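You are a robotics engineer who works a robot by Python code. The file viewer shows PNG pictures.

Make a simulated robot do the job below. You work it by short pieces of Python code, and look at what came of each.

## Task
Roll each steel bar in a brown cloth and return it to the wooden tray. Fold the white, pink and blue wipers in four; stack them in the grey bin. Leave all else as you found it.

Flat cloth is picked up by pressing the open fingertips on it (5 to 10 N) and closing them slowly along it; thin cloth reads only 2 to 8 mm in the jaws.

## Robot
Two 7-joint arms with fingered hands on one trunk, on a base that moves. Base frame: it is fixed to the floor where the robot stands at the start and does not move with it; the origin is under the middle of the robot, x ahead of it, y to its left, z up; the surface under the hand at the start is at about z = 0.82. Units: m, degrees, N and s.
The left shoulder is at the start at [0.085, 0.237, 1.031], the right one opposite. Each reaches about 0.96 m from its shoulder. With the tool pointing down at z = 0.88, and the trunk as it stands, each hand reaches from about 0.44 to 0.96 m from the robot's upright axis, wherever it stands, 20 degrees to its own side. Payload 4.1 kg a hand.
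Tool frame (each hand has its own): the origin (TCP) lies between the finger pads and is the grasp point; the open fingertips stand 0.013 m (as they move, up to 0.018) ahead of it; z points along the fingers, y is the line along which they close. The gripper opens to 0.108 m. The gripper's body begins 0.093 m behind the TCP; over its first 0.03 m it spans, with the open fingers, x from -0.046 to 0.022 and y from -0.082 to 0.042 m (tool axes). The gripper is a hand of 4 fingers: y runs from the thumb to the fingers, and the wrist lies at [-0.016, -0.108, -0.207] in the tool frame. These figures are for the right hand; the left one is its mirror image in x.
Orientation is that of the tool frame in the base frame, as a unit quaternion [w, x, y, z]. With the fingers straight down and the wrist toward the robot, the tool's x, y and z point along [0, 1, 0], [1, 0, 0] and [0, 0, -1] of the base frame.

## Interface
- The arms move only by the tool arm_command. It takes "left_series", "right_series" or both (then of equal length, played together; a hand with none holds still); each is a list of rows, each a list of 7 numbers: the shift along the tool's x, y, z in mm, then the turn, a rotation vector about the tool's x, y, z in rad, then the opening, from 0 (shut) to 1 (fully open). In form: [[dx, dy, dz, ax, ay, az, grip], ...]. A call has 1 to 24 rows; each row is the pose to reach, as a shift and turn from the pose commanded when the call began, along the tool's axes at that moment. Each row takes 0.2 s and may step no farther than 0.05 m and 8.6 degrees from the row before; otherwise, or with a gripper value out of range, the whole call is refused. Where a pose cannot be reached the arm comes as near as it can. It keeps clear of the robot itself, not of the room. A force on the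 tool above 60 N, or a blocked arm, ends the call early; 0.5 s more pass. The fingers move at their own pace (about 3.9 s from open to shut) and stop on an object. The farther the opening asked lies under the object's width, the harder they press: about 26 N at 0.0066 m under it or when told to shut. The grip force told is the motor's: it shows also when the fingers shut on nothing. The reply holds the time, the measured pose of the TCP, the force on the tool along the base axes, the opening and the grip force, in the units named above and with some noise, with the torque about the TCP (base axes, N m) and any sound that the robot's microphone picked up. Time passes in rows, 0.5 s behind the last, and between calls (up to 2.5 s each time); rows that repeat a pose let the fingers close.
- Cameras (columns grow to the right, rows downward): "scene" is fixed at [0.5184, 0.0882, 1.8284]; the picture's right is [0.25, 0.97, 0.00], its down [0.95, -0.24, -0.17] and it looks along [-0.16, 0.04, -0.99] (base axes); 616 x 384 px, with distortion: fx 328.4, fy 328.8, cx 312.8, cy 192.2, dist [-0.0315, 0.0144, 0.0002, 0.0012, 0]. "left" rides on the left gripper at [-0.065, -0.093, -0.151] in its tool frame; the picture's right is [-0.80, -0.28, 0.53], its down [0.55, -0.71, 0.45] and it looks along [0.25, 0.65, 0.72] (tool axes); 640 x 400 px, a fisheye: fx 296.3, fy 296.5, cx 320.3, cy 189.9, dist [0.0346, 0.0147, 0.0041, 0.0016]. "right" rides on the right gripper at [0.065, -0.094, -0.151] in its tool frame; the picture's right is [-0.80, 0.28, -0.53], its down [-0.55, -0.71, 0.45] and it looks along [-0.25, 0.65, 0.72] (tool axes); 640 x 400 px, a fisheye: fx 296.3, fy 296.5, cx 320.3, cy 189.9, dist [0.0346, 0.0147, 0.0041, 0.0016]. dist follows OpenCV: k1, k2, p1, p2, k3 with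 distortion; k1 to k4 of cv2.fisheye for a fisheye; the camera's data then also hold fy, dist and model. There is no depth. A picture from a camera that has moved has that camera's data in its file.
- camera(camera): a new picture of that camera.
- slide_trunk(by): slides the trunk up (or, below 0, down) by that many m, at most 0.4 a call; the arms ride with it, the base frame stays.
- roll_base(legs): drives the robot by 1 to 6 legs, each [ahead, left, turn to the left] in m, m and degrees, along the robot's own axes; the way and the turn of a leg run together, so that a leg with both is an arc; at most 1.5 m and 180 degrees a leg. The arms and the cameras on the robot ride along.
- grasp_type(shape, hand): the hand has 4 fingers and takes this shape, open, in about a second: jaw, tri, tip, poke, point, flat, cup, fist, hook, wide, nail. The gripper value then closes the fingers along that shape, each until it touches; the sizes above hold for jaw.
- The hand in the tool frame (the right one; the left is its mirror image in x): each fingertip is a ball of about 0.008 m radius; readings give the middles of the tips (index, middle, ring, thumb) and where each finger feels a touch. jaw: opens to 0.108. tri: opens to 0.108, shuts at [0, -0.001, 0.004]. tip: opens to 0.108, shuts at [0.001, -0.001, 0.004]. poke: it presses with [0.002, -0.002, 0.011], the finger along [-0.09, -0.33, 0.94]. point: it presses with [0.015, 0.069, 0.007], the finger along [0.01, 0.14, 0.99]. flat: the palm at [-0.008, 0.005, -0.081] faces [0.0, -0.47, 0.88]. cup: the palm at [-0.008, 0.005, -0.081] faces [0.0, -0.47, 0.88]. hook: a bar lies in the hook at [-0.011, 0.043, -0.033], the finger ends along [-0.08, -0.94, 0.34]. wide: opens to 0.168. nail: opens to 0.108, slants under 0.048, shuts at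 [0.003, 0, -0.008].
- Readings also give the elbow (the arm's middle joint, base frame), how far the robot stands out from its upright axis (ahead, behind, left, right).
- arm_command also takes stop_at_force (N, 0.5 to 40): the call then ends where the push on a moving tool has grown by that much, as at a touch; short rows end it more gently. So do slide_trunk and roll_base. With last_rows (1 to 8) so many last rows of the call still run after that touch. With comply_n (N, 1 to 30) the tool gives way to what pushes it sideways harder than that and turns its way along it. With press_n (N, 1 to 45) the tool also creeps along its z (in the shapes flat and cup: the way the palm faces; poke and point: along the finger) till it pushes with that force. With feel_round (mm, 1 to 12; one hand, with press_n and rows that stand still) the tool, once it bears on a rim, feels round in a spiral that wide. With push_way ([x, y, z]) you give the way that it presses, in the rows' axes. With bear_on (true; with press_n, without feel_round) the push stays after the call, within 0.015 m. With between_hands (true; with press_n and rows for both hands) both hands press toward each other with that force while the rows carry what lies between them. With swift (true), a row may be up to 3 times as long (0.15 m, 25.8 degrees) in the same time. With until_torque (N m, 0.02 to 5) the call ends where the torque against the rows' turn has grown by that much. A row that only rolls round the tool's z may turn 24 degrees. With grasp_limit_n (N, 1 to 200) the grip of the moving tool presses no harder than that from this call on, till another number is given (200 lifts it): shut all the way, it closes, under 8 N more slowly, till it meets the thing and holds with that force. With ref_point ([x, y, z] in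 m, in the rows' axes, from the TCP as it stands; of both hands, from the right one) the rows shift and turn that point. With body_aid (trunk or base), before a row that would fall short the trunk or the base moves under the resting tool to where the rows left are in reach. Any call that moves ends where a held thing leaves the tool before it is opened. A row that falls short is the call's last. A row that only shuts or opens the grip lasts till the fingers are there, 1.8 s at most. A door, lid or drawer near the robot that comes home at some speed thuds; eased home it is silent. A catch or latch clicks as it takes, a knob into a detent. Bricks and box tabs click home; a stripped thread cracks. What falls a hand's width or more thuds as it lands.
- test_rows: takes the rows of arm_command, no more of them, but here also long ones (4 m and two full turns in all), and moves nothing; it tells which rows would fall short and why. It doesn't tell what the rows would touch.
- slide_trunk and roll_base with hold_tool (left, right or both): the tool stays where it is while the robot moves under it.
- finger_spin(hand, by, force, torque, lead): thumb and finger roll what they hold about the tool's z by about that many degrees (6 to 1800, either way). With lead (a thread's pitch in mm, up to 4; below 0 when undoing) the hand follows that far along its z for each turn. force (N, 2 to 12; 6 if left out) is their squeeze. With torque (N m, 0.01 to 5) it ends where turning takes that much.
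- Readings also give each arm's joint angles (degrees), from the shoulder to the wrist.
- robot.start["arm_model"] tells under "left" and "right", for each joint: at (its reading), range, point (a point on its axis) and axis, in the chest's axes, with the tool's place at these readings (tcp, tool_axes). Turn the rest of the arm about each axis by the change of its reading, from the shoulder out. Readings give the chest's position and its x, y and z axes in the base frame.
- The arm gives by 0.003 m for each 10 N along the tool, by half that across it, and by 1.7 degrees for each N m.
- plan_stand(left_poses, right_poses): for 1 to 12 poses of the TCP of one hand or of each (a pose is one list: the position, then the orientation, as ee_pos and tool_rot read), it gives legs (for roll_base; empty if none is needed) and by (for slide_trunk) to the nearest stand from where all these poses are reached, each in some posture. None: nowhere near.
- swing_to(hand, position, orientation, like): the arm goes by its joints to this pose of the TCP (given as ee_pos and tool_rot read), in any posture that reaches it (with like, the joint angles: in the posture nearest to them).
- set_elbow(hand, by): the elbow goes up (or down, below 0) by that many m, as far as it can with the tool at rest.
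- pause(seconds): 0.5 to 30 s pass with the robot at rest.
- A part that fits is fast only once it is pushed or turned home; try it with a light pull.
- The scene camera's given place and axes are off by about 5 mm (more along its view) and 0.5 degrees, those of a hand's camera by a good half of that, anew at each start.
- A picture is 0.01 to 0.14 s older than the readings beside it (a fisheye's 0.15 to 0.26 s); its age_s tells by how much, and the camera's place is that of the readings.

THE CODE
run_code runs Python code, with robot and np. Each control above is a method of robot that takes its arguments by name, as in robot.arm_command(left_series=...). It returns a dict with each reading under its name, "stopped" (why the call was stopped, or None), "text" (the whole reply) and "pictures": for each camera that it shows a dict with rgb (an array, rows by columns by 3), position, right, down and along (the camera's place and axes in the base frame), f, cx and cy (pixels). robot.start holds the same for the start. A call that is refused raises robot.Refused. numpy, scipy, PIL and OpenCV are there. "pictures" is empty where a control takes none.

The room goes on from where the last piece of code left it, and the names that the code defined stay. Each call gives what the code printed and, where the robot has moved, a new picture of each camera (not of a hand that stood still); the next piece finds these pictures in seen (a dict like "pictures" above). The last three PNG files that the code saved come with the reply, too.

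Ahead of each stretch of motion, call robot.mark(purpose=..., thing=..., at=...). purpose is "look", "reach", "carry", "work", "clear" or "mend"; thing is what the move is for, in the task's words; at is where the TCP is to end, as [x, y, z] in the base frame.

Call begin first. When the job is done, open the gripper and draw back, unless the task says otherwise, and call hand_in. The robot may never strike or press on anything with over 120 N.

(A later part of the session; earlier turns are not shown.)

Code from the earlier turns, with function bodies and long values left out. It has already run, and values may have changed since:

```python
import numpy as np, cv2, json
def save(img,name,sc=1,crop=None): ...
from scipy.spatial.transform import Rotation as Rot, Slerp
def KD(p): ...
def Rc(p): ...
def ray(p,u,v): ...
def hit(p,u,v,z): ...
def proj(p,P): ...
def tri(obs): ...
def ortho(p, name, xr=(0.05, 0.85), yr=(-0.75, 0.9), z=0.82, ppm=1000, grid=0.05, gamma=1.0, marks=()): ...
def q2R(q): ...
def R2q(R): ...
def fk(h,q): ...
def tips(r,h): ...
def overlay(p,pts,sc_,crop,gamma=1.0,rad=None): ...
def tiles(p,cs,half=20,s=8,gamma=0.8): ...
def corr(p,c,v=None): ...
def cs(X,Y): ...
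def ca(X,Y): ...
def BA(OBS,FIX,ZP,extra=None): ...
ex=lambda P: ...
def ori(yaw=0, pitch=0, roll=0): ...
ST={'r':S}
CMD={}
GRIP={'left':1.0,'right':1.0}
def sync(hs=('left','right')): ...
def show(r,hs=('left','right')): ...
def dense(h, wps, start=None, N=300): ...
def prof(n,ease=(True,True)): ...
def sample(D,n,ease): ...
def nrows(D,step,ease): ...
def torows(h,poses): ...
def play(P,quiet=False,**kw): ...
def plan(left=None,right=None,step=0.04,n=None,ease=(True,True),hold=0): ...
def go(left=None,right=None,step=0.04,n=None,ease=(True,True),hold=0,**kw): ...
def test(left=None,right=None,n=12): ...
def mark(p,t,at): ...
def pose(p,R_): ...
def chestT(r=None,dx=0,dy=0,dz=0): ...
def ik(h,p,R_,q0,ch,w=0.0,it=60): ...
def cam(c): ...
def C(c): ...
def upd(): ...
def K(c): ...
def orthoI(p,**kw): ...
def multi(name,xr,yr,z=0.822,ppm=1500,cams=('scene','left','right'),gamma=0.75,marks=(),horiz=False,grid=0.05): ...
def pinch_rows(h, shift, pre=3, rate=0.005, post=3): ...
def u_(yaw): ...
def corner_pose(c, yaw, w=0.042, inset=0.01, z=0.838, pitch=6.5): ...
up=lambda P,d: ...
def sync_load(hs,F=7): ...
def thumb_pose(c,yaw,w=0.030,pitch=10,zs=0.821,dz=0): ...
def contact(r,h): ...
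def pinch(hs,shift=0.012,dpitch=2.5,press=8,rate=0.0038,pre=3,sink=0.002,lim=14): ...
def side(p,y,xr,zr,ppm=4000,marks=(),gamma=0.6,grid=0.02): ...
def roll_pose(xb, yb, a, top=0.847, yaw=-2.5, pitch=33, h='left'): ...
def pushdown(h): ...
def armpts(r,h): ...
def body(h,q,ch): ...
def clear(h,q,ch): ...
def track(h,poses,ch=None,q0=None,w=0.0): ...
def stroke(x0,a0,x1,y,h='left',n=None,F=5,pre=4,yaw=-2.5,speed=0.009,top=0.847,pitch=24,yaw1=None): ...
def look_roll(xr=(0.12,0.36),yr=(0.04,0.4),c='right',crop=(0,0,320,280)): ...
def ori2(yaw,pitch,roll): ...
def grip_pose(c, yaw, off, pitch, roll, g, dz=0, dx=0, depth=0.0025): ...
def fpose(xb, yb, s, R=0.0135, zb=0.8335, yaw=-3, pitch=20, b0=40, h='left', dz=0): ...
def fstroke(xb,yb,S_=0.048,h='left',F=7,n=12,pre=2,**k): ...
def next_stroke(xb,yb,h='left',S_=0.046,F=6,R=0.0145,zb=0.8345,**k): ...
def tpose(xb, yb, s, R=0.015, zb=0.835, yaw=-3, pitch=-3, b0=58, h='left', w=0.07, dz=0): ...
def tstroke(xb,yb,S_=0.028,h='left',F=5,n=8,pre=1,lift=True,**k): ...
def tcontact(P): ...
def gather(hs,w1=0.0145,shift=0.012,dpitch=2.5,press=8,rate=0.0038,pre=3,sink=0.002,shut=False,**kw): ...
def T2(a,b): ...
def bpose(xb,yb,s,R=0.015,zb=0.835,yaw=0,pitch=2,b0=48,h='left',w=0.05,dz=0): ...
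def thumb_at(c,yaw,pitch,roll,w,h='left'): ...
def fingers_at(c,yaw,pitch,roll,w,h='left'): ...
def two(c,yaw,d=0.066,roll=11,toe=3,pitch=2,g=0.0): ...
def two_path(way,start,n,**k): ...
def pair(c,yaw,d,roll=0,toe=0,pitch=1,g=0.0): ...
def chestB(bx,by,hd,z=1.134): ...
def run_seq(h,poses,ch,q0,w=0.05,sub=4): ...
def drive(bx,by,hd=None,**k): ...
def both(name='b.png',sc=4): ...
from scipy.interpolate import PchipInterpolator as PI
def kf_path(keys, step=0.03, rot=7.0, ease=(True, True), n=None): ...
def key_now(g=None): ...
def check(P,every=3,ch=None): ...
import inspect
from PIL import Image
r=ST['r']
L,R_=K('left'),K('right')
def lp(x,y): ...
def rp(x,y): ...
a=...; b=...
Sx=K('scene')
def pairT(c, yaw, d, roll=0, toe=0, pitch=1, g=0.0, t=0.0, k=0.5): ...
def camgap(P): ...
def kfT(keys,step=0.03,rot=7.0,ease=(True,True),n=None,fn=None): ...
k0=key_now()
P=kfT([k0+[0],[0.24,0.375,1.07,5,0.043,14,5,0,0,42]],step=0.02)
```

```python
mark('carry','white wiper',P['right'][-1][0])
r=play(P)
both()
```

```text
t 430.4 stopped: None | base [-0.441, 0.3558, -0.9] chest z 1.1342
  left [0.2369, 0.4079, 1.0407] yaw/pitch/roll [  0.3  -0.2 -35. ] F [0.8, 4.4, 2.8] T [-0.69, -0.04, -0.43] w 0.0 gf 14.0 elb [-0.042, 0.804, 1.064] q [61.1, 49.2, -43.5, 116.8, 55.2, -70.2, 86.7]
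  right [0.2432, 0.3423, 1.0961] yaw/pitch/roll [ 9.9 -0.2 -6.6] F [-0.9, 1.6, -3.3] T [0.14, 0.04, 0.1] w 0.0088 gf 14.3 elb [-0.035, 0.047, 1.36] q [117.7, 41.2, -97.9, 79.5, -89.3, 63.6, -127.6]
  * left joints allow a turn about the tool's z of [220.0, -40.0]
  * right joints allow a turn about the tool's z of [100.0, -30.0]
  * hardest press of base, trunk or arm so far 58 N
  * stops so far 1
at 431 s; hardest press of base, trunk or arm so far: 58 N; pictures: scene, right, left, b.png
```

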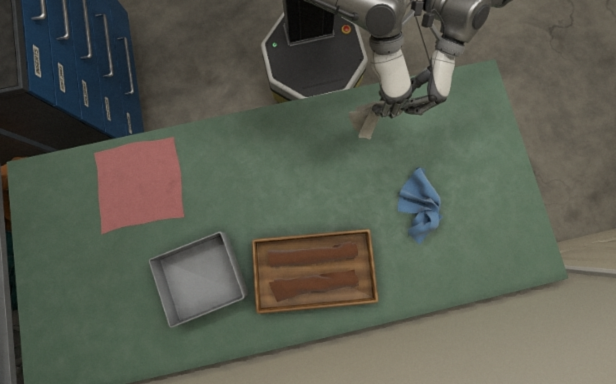

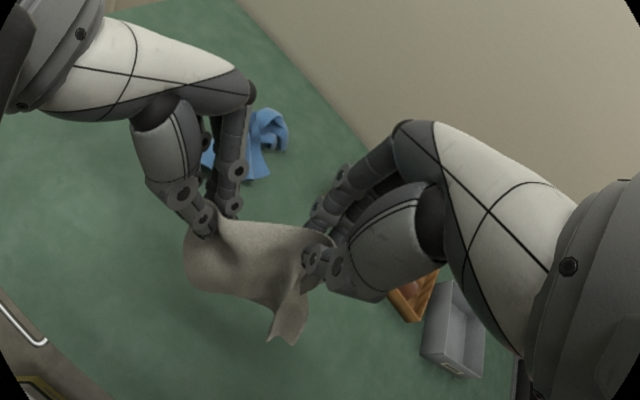

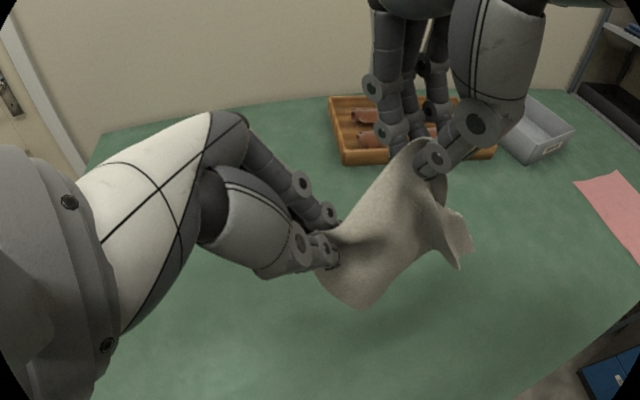

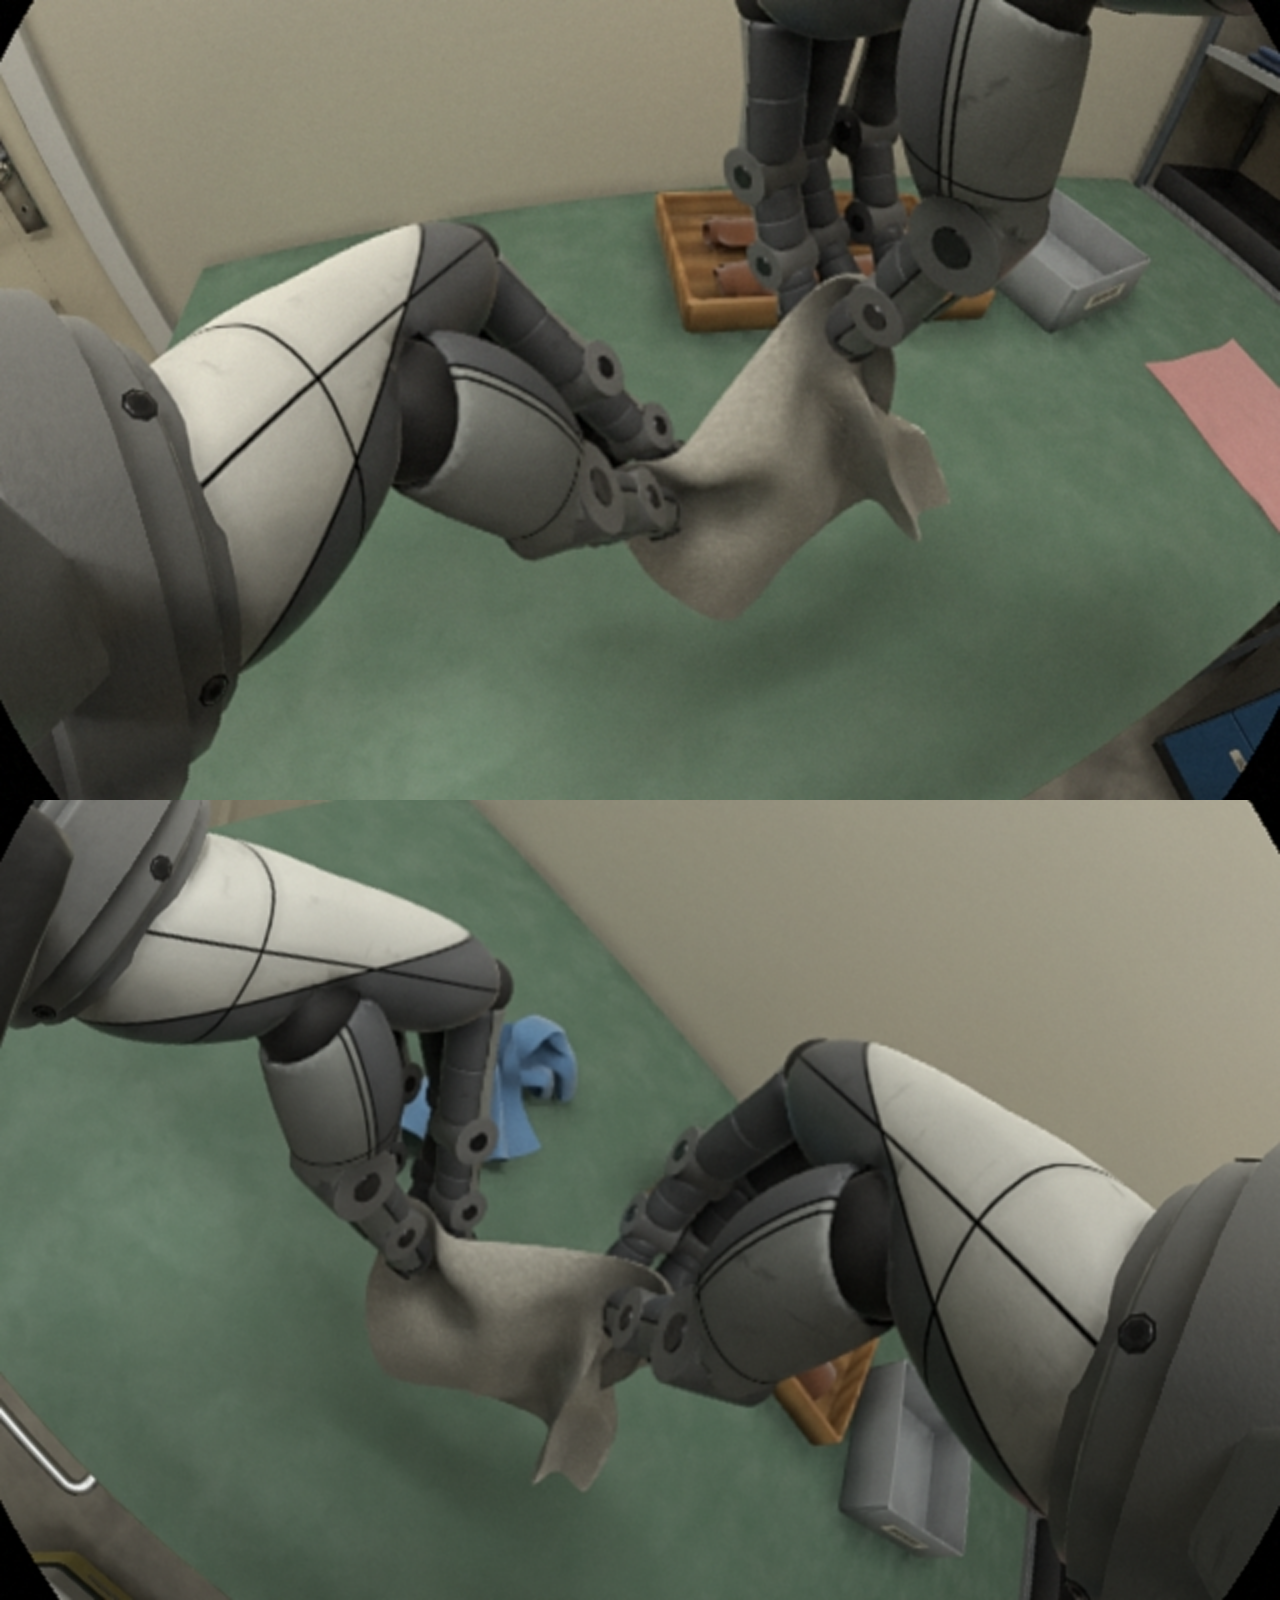

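```python
a=overlay(K('left'),[],5,(290,120,510,330),0.7)
b=overlay(K('right'),[],5,(160,180,370,370),0.7)
Image.fromarray(a).save('a.png');Image.fromarray(b).save('b.png')
Image.fromarray(overlay(K('scene'),[],8,(335,60,445,155),0.7)).save('c.png')
```

```text
at 431 s; hardest press of base, trunk or arm so far: 58 N; pictures: a.png, b.png, c.png
```

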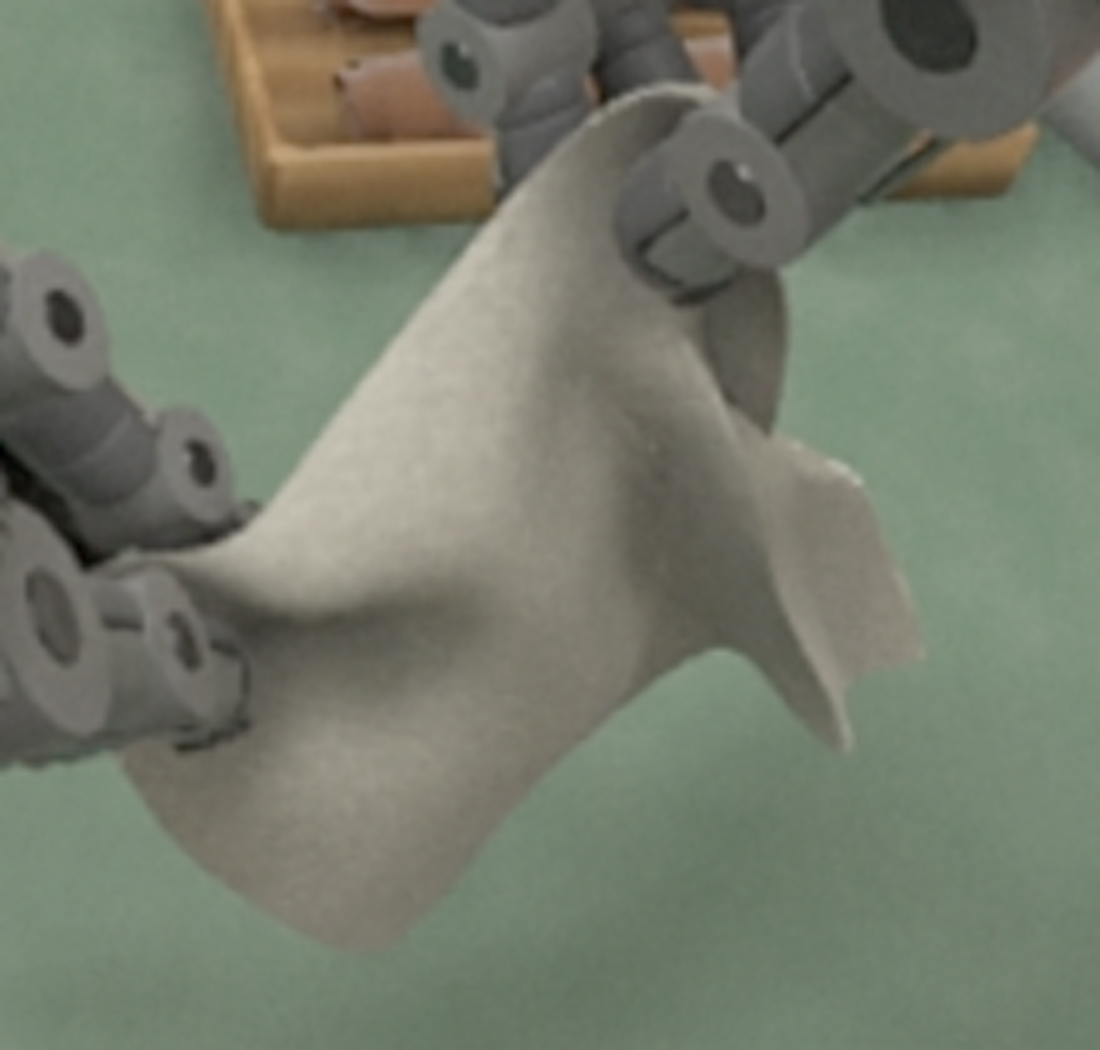

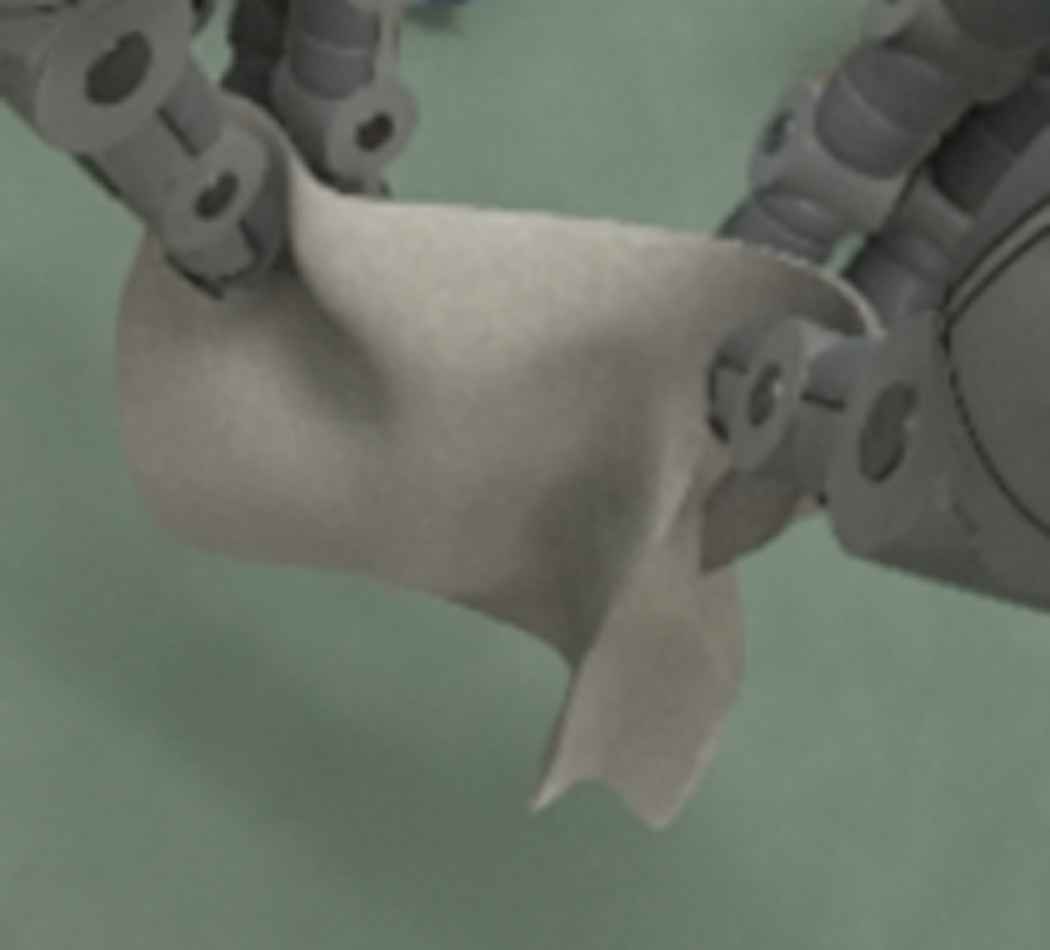

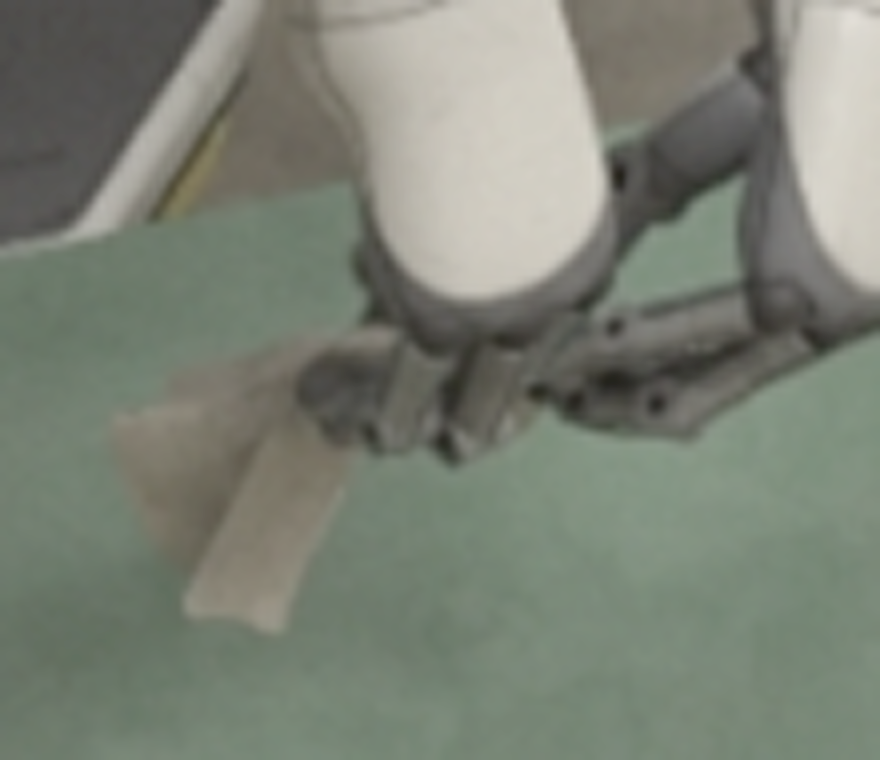

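```python
k1=[0.24,0.375,1.07,5,0.043,14,5,0,0,42]
u=u_(-12)
c0=np.array([0.17,0.345,0])
keys=[k1,
 [*(c0+[0.005,0,0.99]),-12,0.044,14,5,0,0,20],
 [*(c0+u*0.012+[0,0,0.955]),-12,0.044,14,5,0,0,18],
 [*(c0+u*0.06+[0,0,0.905]),-8,0.044,14,5,2,0,14],
 [*(c0+u*0.115+[0,0,0.872]),-2,0.044,13,5,3,0,7],
 [*(c0+u*0.165+[0,0,0.858]),3,0.044,13,5,3,0,1]]
P=kfT(keys,step=0.018)
print(len(P['left']),camgap(P),P['left'][-1][0],P['right'][-1][0]); check(P)
```

```text
23 0.04487444698928263 [0.32909192 0.35462758 0.85723209] [0.33369679 0.26676156 0.85876791]
left err 0.0000 margin [(25, 3), (23, 3), (23, 3), (25, 3), (31, 3), (38, 3), (47, 5), (50, 5)] clear 0.136 [ 65.  31. -64.  88.  37. -65.  77.]
right err 0.0000 margin [(49, 5), (45, 3), (40, 3), (41, 3), (43, 7), (34, 7), (24, 7), (22, 7)] clear 0.173 [  86.   44.  -93.   69.  -99.   34. -131.]
at 431 s; hardest press of base, trunk or arm so far: 58 N; pictures: none, as the robot has not moved
```

```python
mark('mend','white wiper',P['right'][-1][0])
r=play(P)
both()
multi('m.png',(0.12,0.42),(0.16,0.46),z=0.826,ppm=1800,horiz=True)
```

```text
t 436.2 stopped: None | base [-0.441, 0.3558, -0.9] chest z 1.134
  left [0.3298, 0.3544, 0.8561] yaw/pitch/roll [ -2.    2.8 -13.5] F [1.0, -0.3, -0.3] T [-0.4, -0.05, -0.14] w 0.0 gf 13.9 elb [-0.004, 0.686, 1.008] q [62.7, 29.6, -61.1, 87.5, 35.5, -66.3, 74.5]
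  right [0.334, 0.266, 0.8552] yaw/pitch/roll [ 7.5  2.6 12.7] F [-0.1, 0.1, 0.8] T [0.12, 0.15, 0.23] w 0.0088 gf 14.4 elb [0.002, -0.015, 1.195] q [90.9, 42.8, -103.3, 69.0, -93.1, 28.2, -129.2]
  * left joints allow a turn about the tool's z of [100.0, -40.0]
  * right joints allow a turn about the tool's z of [100.0, -10.0]
  * hardest press of base, trunk or arm so far 58 N
  * stops so far 1
at 436 s; hardest press of base, trunk or arm so far: 58 N; pictures: scene, right, left, b.png, m.png
```

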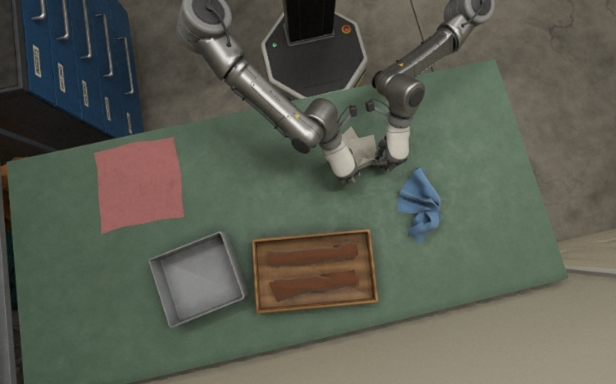

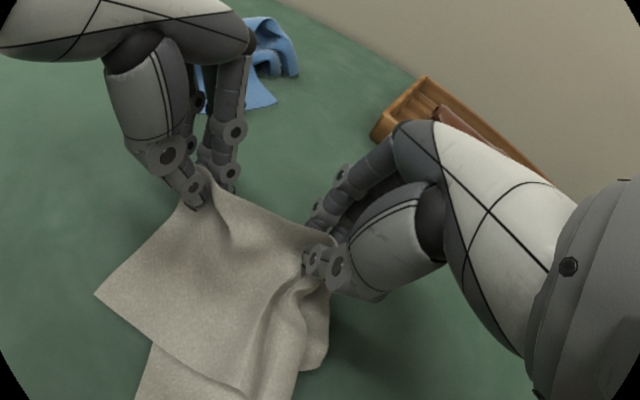

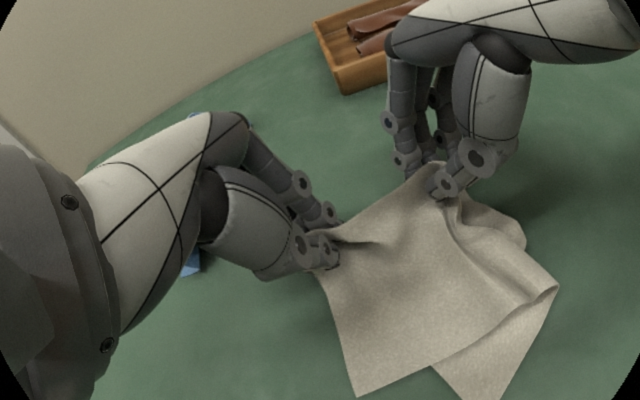

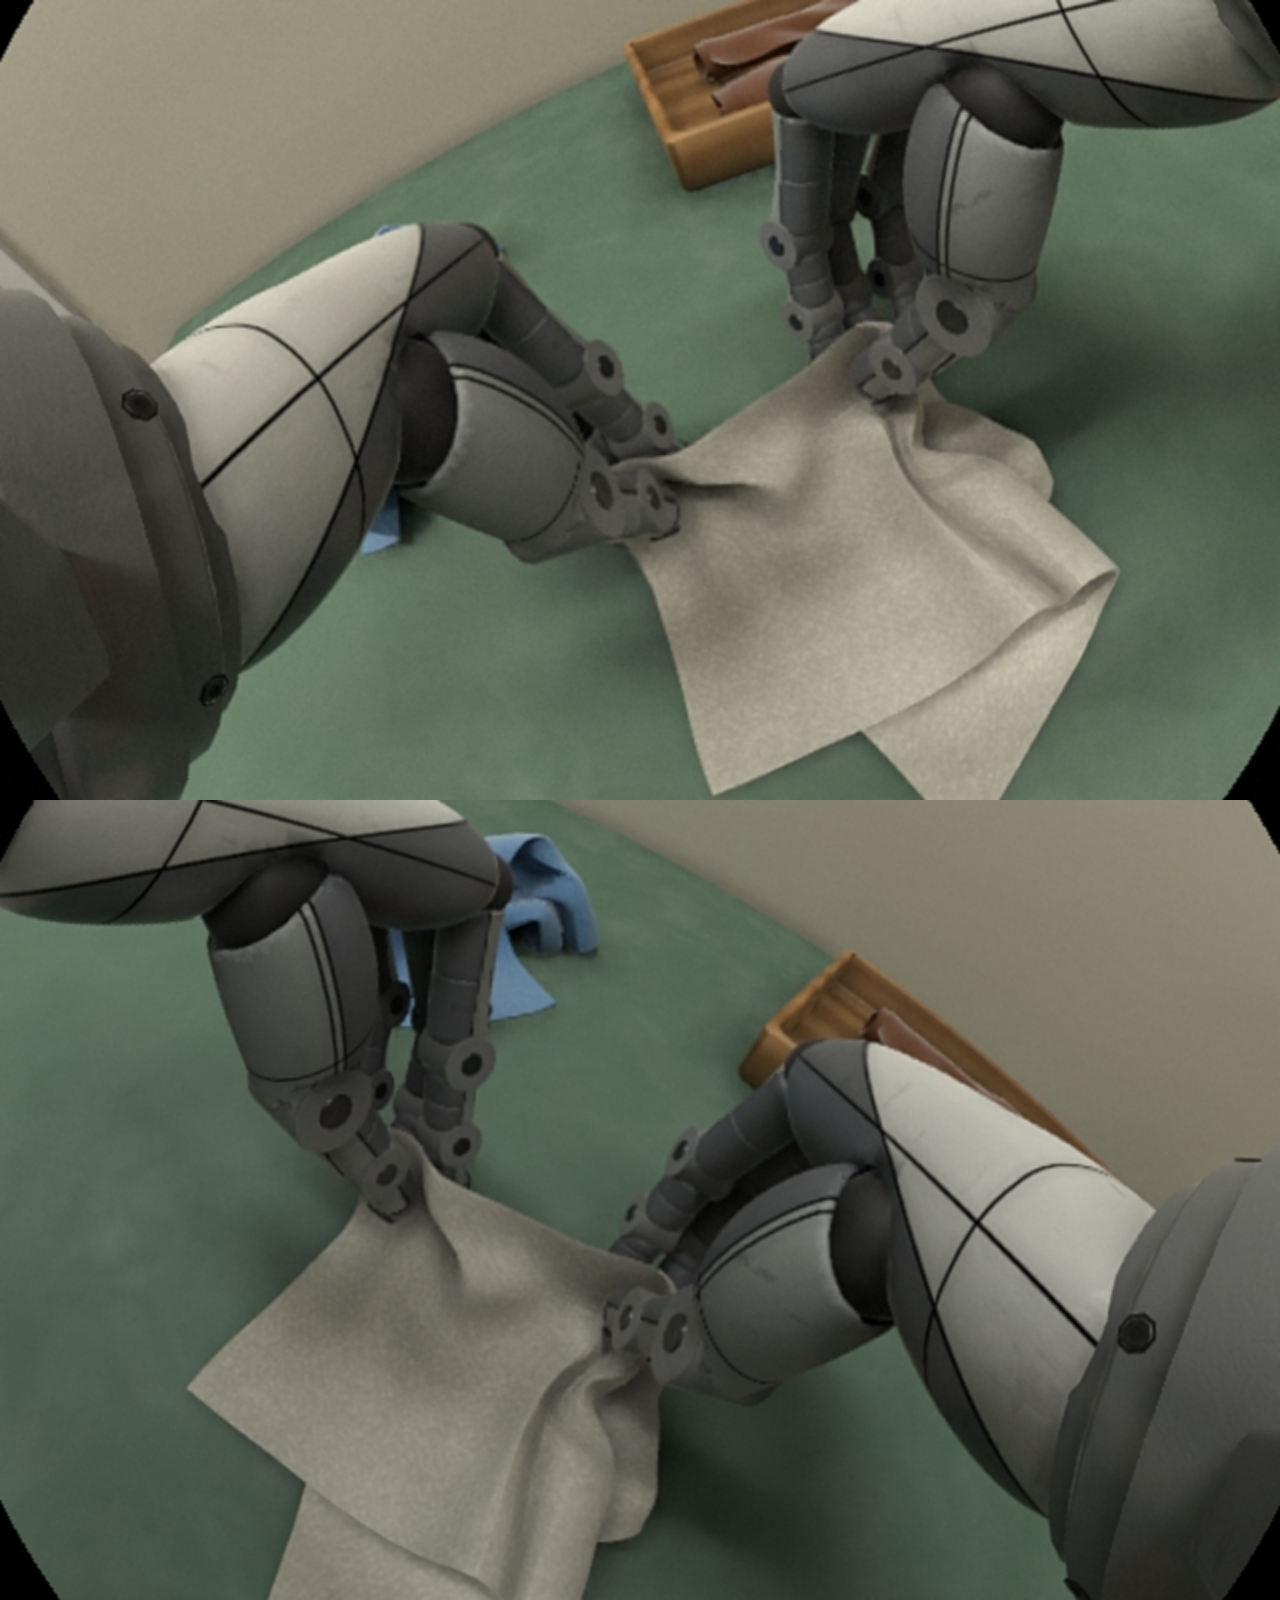

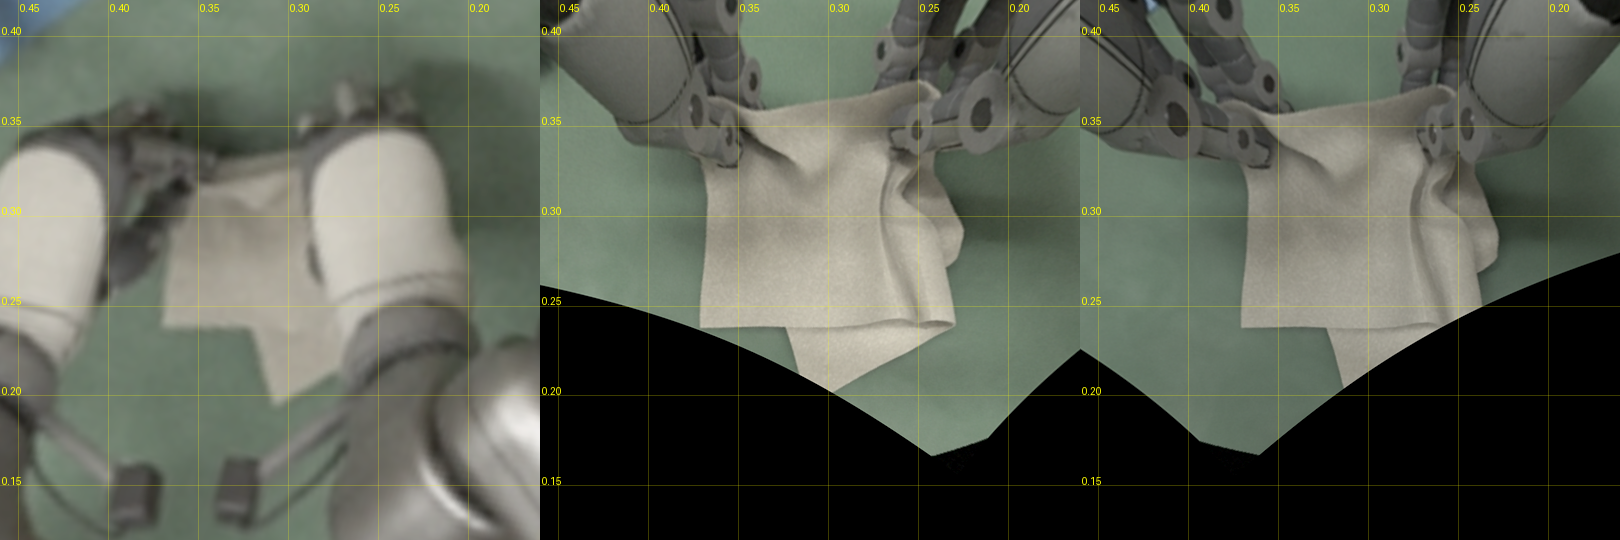

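```python
k=key_now(); print(np.round(k,3))
c=np.array(k[:3]); u=u_(3)
P=kf_path([k,[*(c+u*0.010-[0,0,0.006]),3,0.044,13,5,0,0.2],[*(c+u*0.022-[0,0,0.004]),3,0.045,13,5,-6,0.33],[*(c+u*0.024+[0,0,0.035]),3,0.047,13,5,-6,0.40]],ease=(True,False))
print(len(P['left']))
A=np.array([0.238,0.370,0.824])
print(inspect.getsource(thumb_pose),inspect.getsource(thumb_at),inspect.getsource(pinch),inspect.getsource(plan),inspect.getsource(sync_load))
```

```text
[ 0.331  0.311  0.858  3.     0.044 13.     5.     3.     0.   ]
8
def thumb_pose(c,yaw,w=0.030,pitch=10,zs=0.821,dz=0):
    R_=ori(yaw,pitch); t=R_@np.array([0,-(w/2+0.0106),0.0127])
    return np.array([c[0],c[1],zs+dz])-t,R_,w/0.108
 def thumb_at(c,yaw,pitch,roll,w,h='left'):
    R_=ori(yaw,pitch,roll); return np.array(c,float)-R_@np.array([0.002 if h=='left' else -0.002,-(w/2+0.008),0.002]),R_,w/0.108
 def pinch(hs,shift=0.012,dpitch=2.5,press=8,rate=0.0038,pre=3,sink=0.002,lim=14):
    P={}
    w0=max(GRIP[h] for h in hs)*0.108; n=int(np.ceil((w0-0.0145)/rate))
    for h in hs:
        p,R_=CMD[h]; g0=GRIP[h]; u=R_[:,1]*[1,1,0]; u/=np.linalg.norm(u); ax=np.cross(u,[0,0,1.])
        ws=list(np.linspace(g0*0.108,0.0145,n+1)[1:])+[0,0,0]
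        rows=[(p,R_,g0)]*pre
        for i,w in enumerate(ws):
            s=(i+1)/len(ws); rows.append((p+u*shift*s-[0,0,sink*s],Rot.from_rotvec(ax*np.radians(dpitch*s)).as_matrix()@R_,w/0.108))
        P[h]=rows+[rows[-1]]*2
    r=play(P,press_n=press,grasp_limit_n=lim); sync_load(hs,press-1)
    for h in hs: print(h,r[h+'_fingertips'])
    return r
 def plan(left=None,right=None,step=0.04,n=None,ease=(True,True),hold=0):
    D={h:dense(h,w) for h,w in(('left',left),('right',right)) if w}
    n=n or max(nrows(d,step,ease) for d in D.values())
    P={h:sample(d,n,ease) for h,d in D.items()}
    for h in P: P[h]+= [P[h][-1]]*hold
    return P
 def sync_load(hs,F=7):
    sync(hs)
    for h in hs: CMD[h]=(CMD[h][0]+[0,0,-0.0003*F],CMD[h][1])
at 436 s; hardest press of base, trunk or arm so far: 58 N; pictures: none, as the robot has not moved
```

```python
mark('mend','white wiper',[0.262,0.357,0.885])
sv=dict(CMD),dict(GRIP)
for h in P: CMD[h]=P[h][-1][:2]; GRIP[h]=P[h][-1][2]
P2=plan(left=[([0.33,0.42,0.925],ori(-10,-3,-13),0.45),([0.29,0.53,0.94],ori(-25,0,-8),0.5)],
        right=[([0.33,0.29,0.91],ori(2,-3,8),0.45),([0.262,0.354,0.885],ori(-10,1.7,0),0.5)],ease=(False,True),step=0.03)
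CMD.update(sv[0]);GRIP.update(sv[1])
PP={h:P[h]+P2[h] for h in P}
print(len(PP['left']),camgap(PP)); check(PP)
r=play(PP)
both()
multi('m.png',(0.14,0.42),(0.18,0.46),z=0.826,ppm=1900,horiz=True)
```

```text
16 0.044879847938526854
left err 0.0000 margin [(49, 5), (49, 5), (47, 5), (48, 5), (44, 3), (43, 3)] clear 0.128 [ 64.  56. -55. 101.  69. -61.  36.]
right err 0.0000 margin [(18, 7), (19, 6), (24, 6), (35, 7), (44, 2), (46, 2)] clear 0.17 [ 101.   30. -100.   79. -112.   63.  -90.]
t 440.7 stopped: None | base [-0.441, 0.3558, -0.9] chest z 1.1344
  left [0.2896, 0.5308, 0.9391] yaw/pitch/roll [-24.9   0.1  -7.8] F [2.8, 2.1, -0.1] T [-0.43, 0.39, -0.29] w 0.0527 gf 0.0 elb [-0.057, 0.83, 1.081] q [61.7, 54.7, -51.1, 101.0, 67.0, -64.0, 35.6]
  right [0.2618, 0.3542, 0.8825] yaw/pitch/roll [-10.    1.4   0.4] F [-0.9, -0.3, -0.8] T [0.1, -0.3, 0.0] w 0.0517 gf 0.1 elb [0.01, 0.117, 1.28] q [109.0, 26.9, -113.7, 78.3, -103.5, 52.8, -86.2]
  * left joints allow a turn about the tool's z of [100.0, -160.0]
  * right joints allow a turn about the tool's z of [90.0, -50.0]
  * hardest press of base, trunk or arm so far 58 N
  * stops so far 1
at 441 s; hardest press of base, trunk or arm so far: 58 N; pictures: scene, right, left, b.png, m.png
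```

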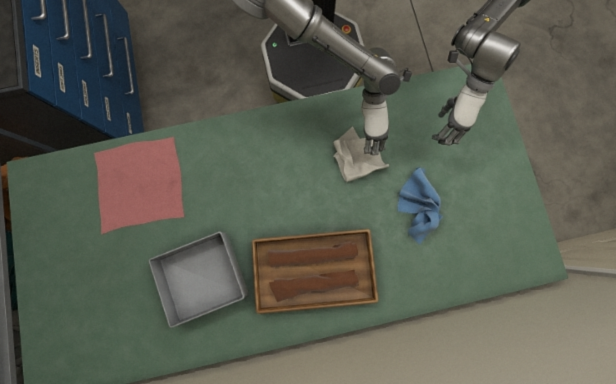

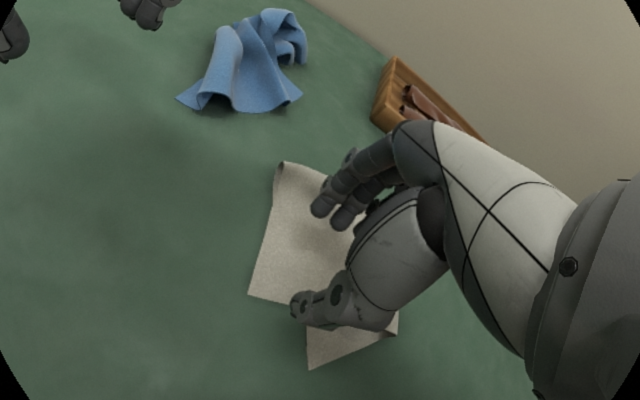

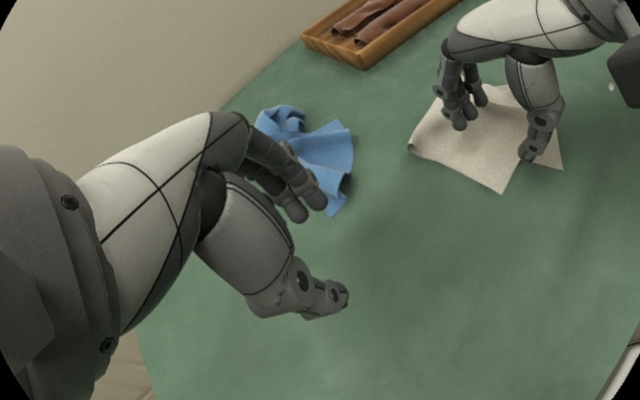

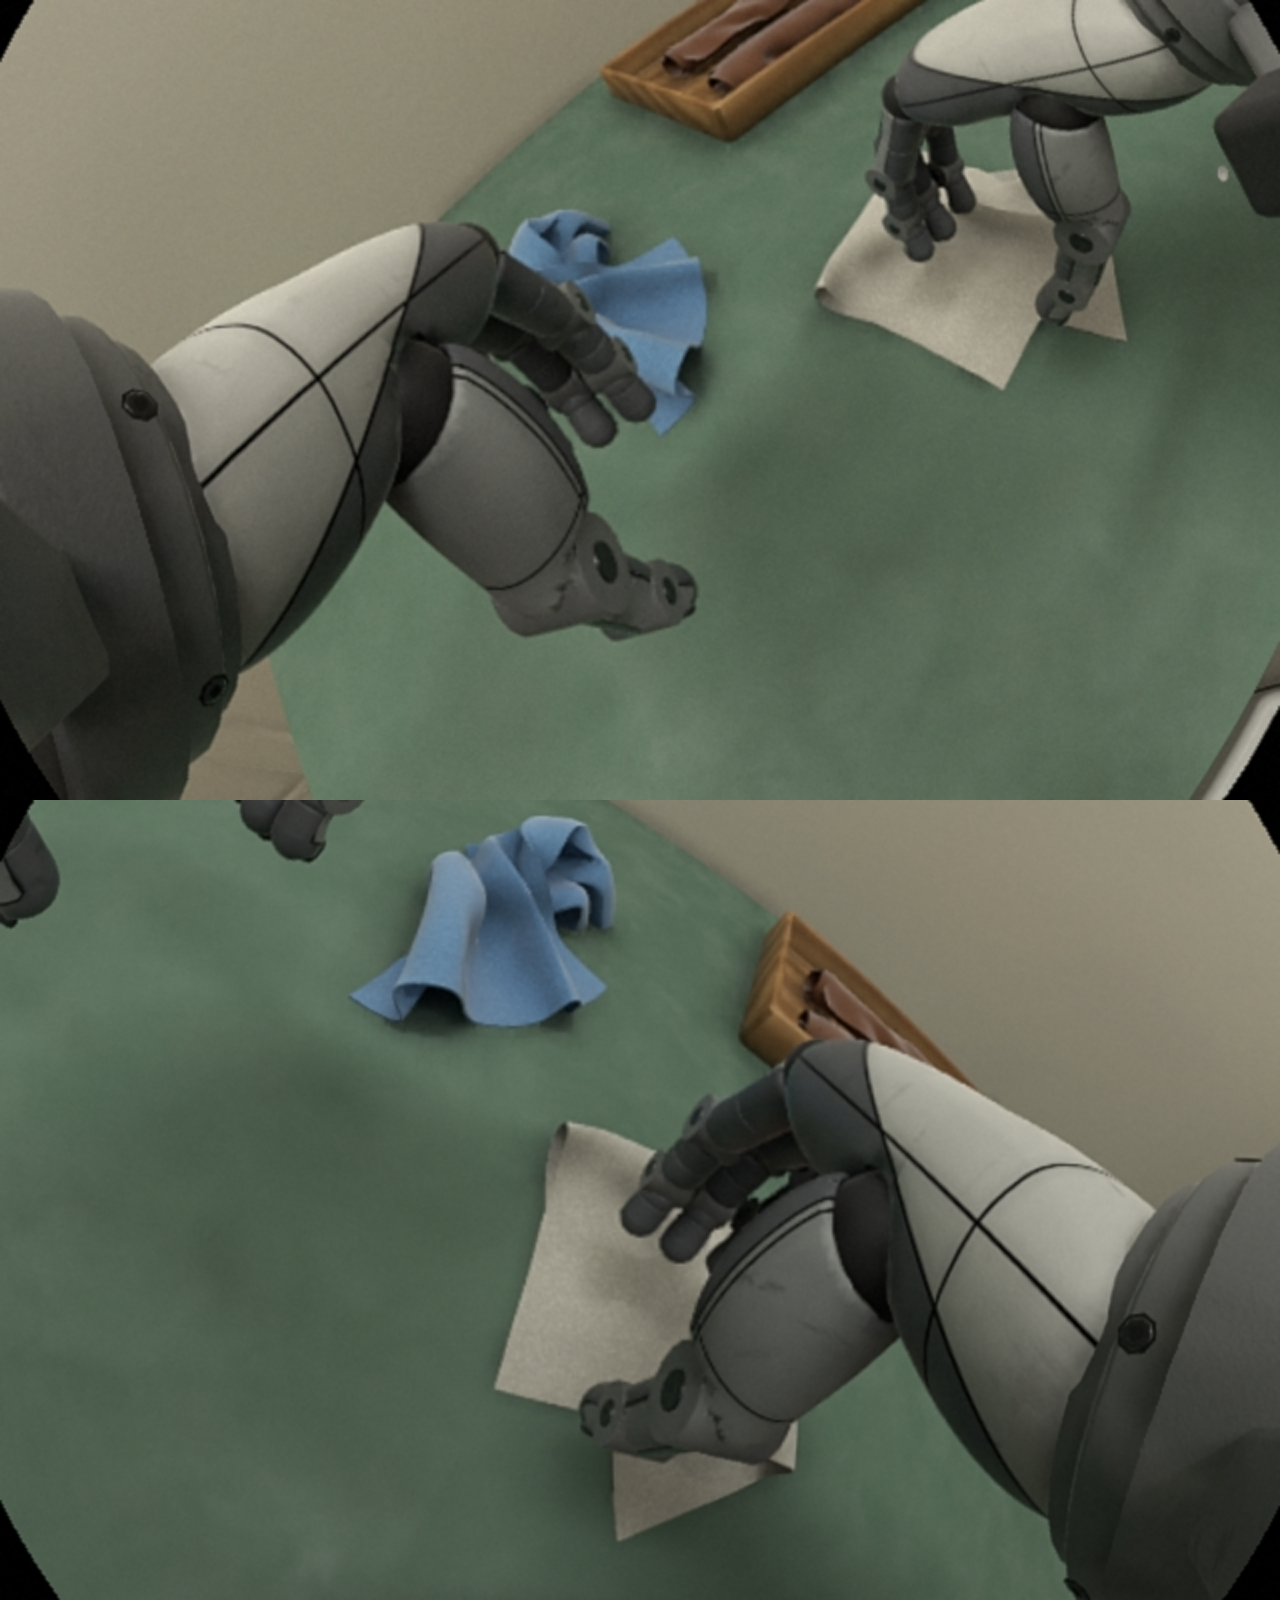

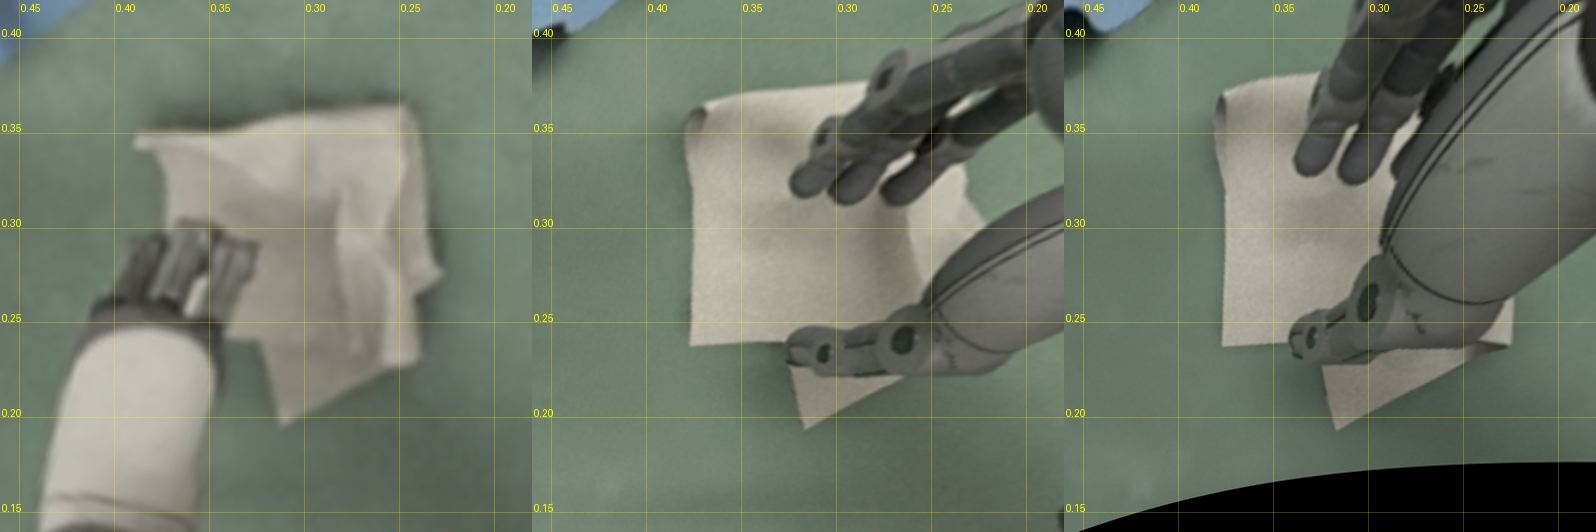

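```python
a=overlay(K('left'),[],6,(395,100,575,205),0.9)
b=overlay(K('right'),[],6,(230,150,410,320),0.9)
Image.fromarray(np.vstack([a,b])).save('a.png')
L,R_=K('left'),K('right')
print(tri([(L,501.5,194),(R_,247.5,294)]),tri([(L,563,169.5),(R_,308.5,370)]))
```

```text
(array([0.23776798, 0.37620859, 0.82623301]), [0.0001, 0.0001]) (array([0.1935069 , 0.31865075, 0.82964827]), [0.0003, 0.0003])
at 441 s; hardest press of base, trunk or arm so far: 58 N; pictures: a.png
```

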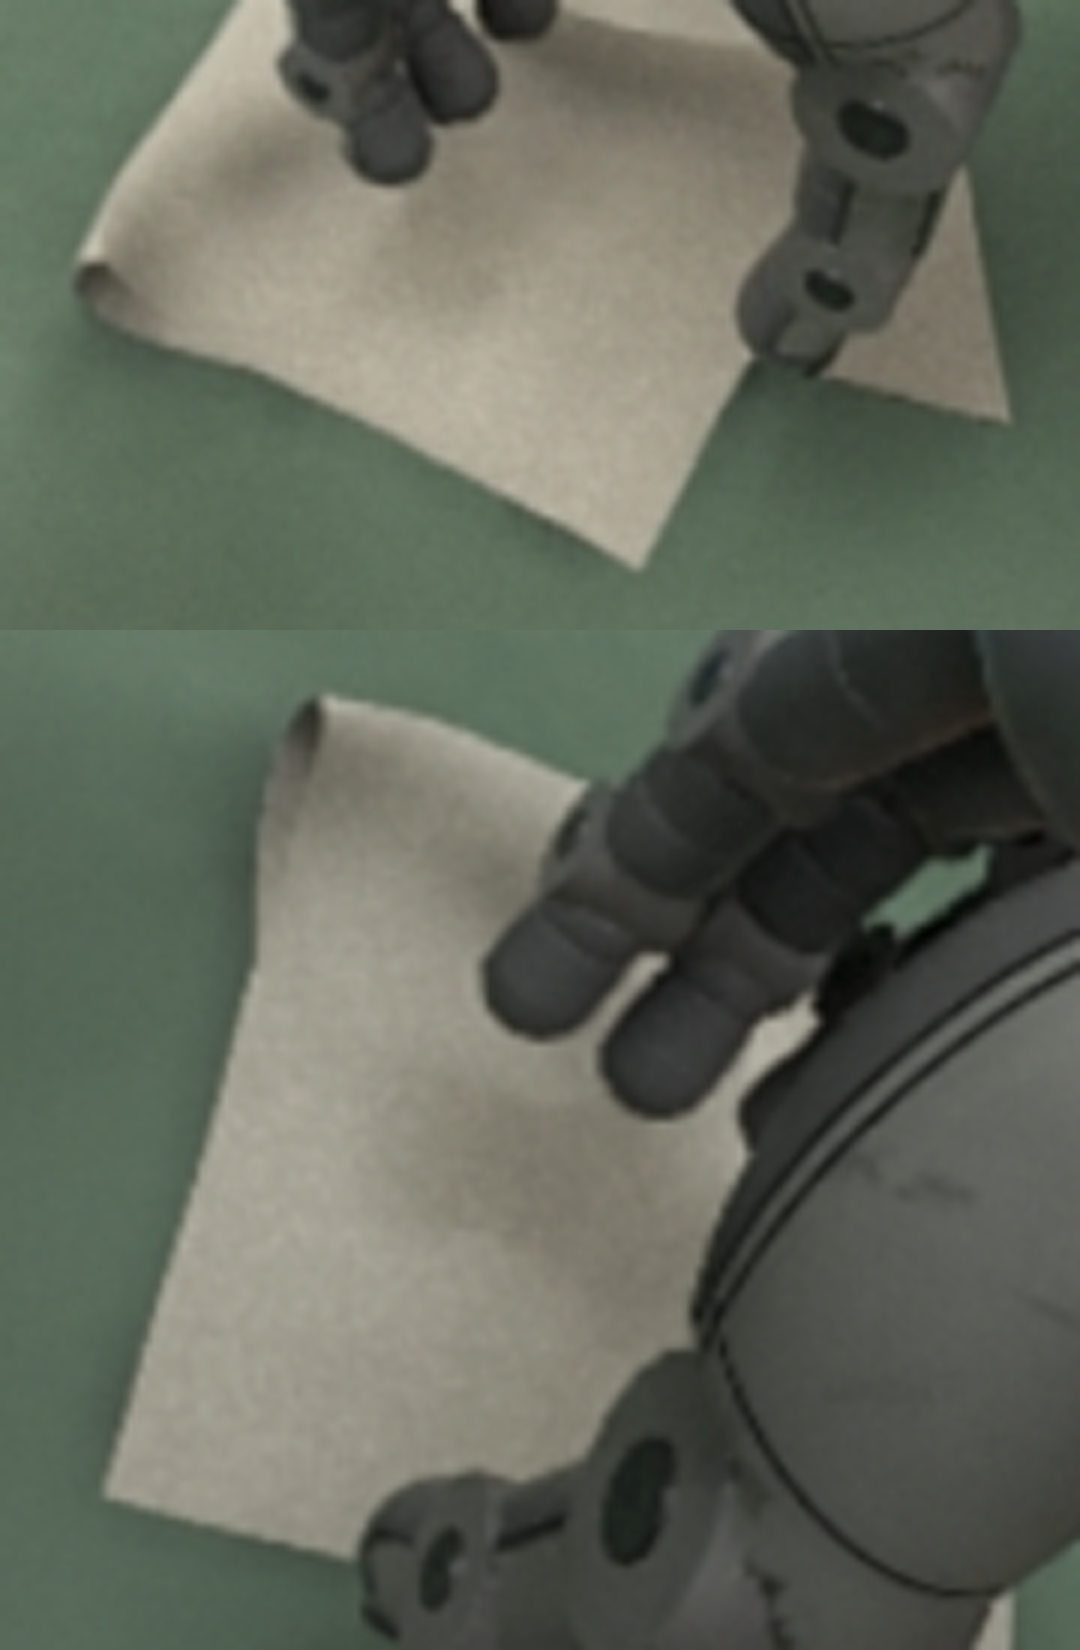

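```python
p,R_,g=thumb_pose([0.230,0.365],-5,w=0.046,pitch=2.5,zs=0.822)
print(p)
mark('mend','white wiper',p)
go(right=[(p,R_,g)],step=0.025)
r=pinch(['right'],shift=0.012,dpitch=2.0)
both()
```

```text
[0.26288843 0.36212264 0.83615352]
t 441.6 stopped: None | base [-0.4409, 0.3558, -0.9] chest z 1.1347
  right [0.2621, 0.3627, 0.8345] yaw/pitch/roll [-5.3  2.2  0. ] F [-0.4, 1.2, 1.6] T [-0.08, -0.11, -0.12] w 0.0455 gf 0.0 elb [0.018, 0.131, 1.252] q [105.8, 23.5, -116.1, 76.7, -108.5, 48.1, -84.7]
  * right_touch [None, None, None, [0.0009, -0.0342, 0.0144]]
  * right joints allow a turn about the tool's z of [90.0, -30.0]
  * hardest press of base, trunk or arm so far 58 N
  * stops so far 1
t 445.5 stopped: None | base [-0.4409, 0.3558, -0.9] chest z 1.1346
  right [0.274, 0.3622, 0.8327] yaw/pitch/roll [-5.   4.1  0.1] F [-1.4, -0.7, 9.2] T [-0.12, -0.14, 0.08] w 0.011 gf 13.5 elb [0.019, 0.135, 1.247] q [105.2, 22.8, -116.4, 75.1, -110.6, 47.4, -83.8]
  * left_mean force [2.11, 2.43, -0.51]
  * right_mean force [-1.77, -0.72, 9.41]
  * right joints allow a turn about the tool's z of [90.0, -30.0]
  * hardest press of base, trunk or arm so far 58 N
  * stops so far 1
right [[0.0069, 0.0088, 0.0029], [-0.0102, 0.0097, 0.0019], [-0.0256, 0.0081, 0.001], [0.0023, -0.0061, 0.0]]
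at 446 s; hardest press of base, trunk or arm so far: 58 N; pictures: scene, right, b.png
```

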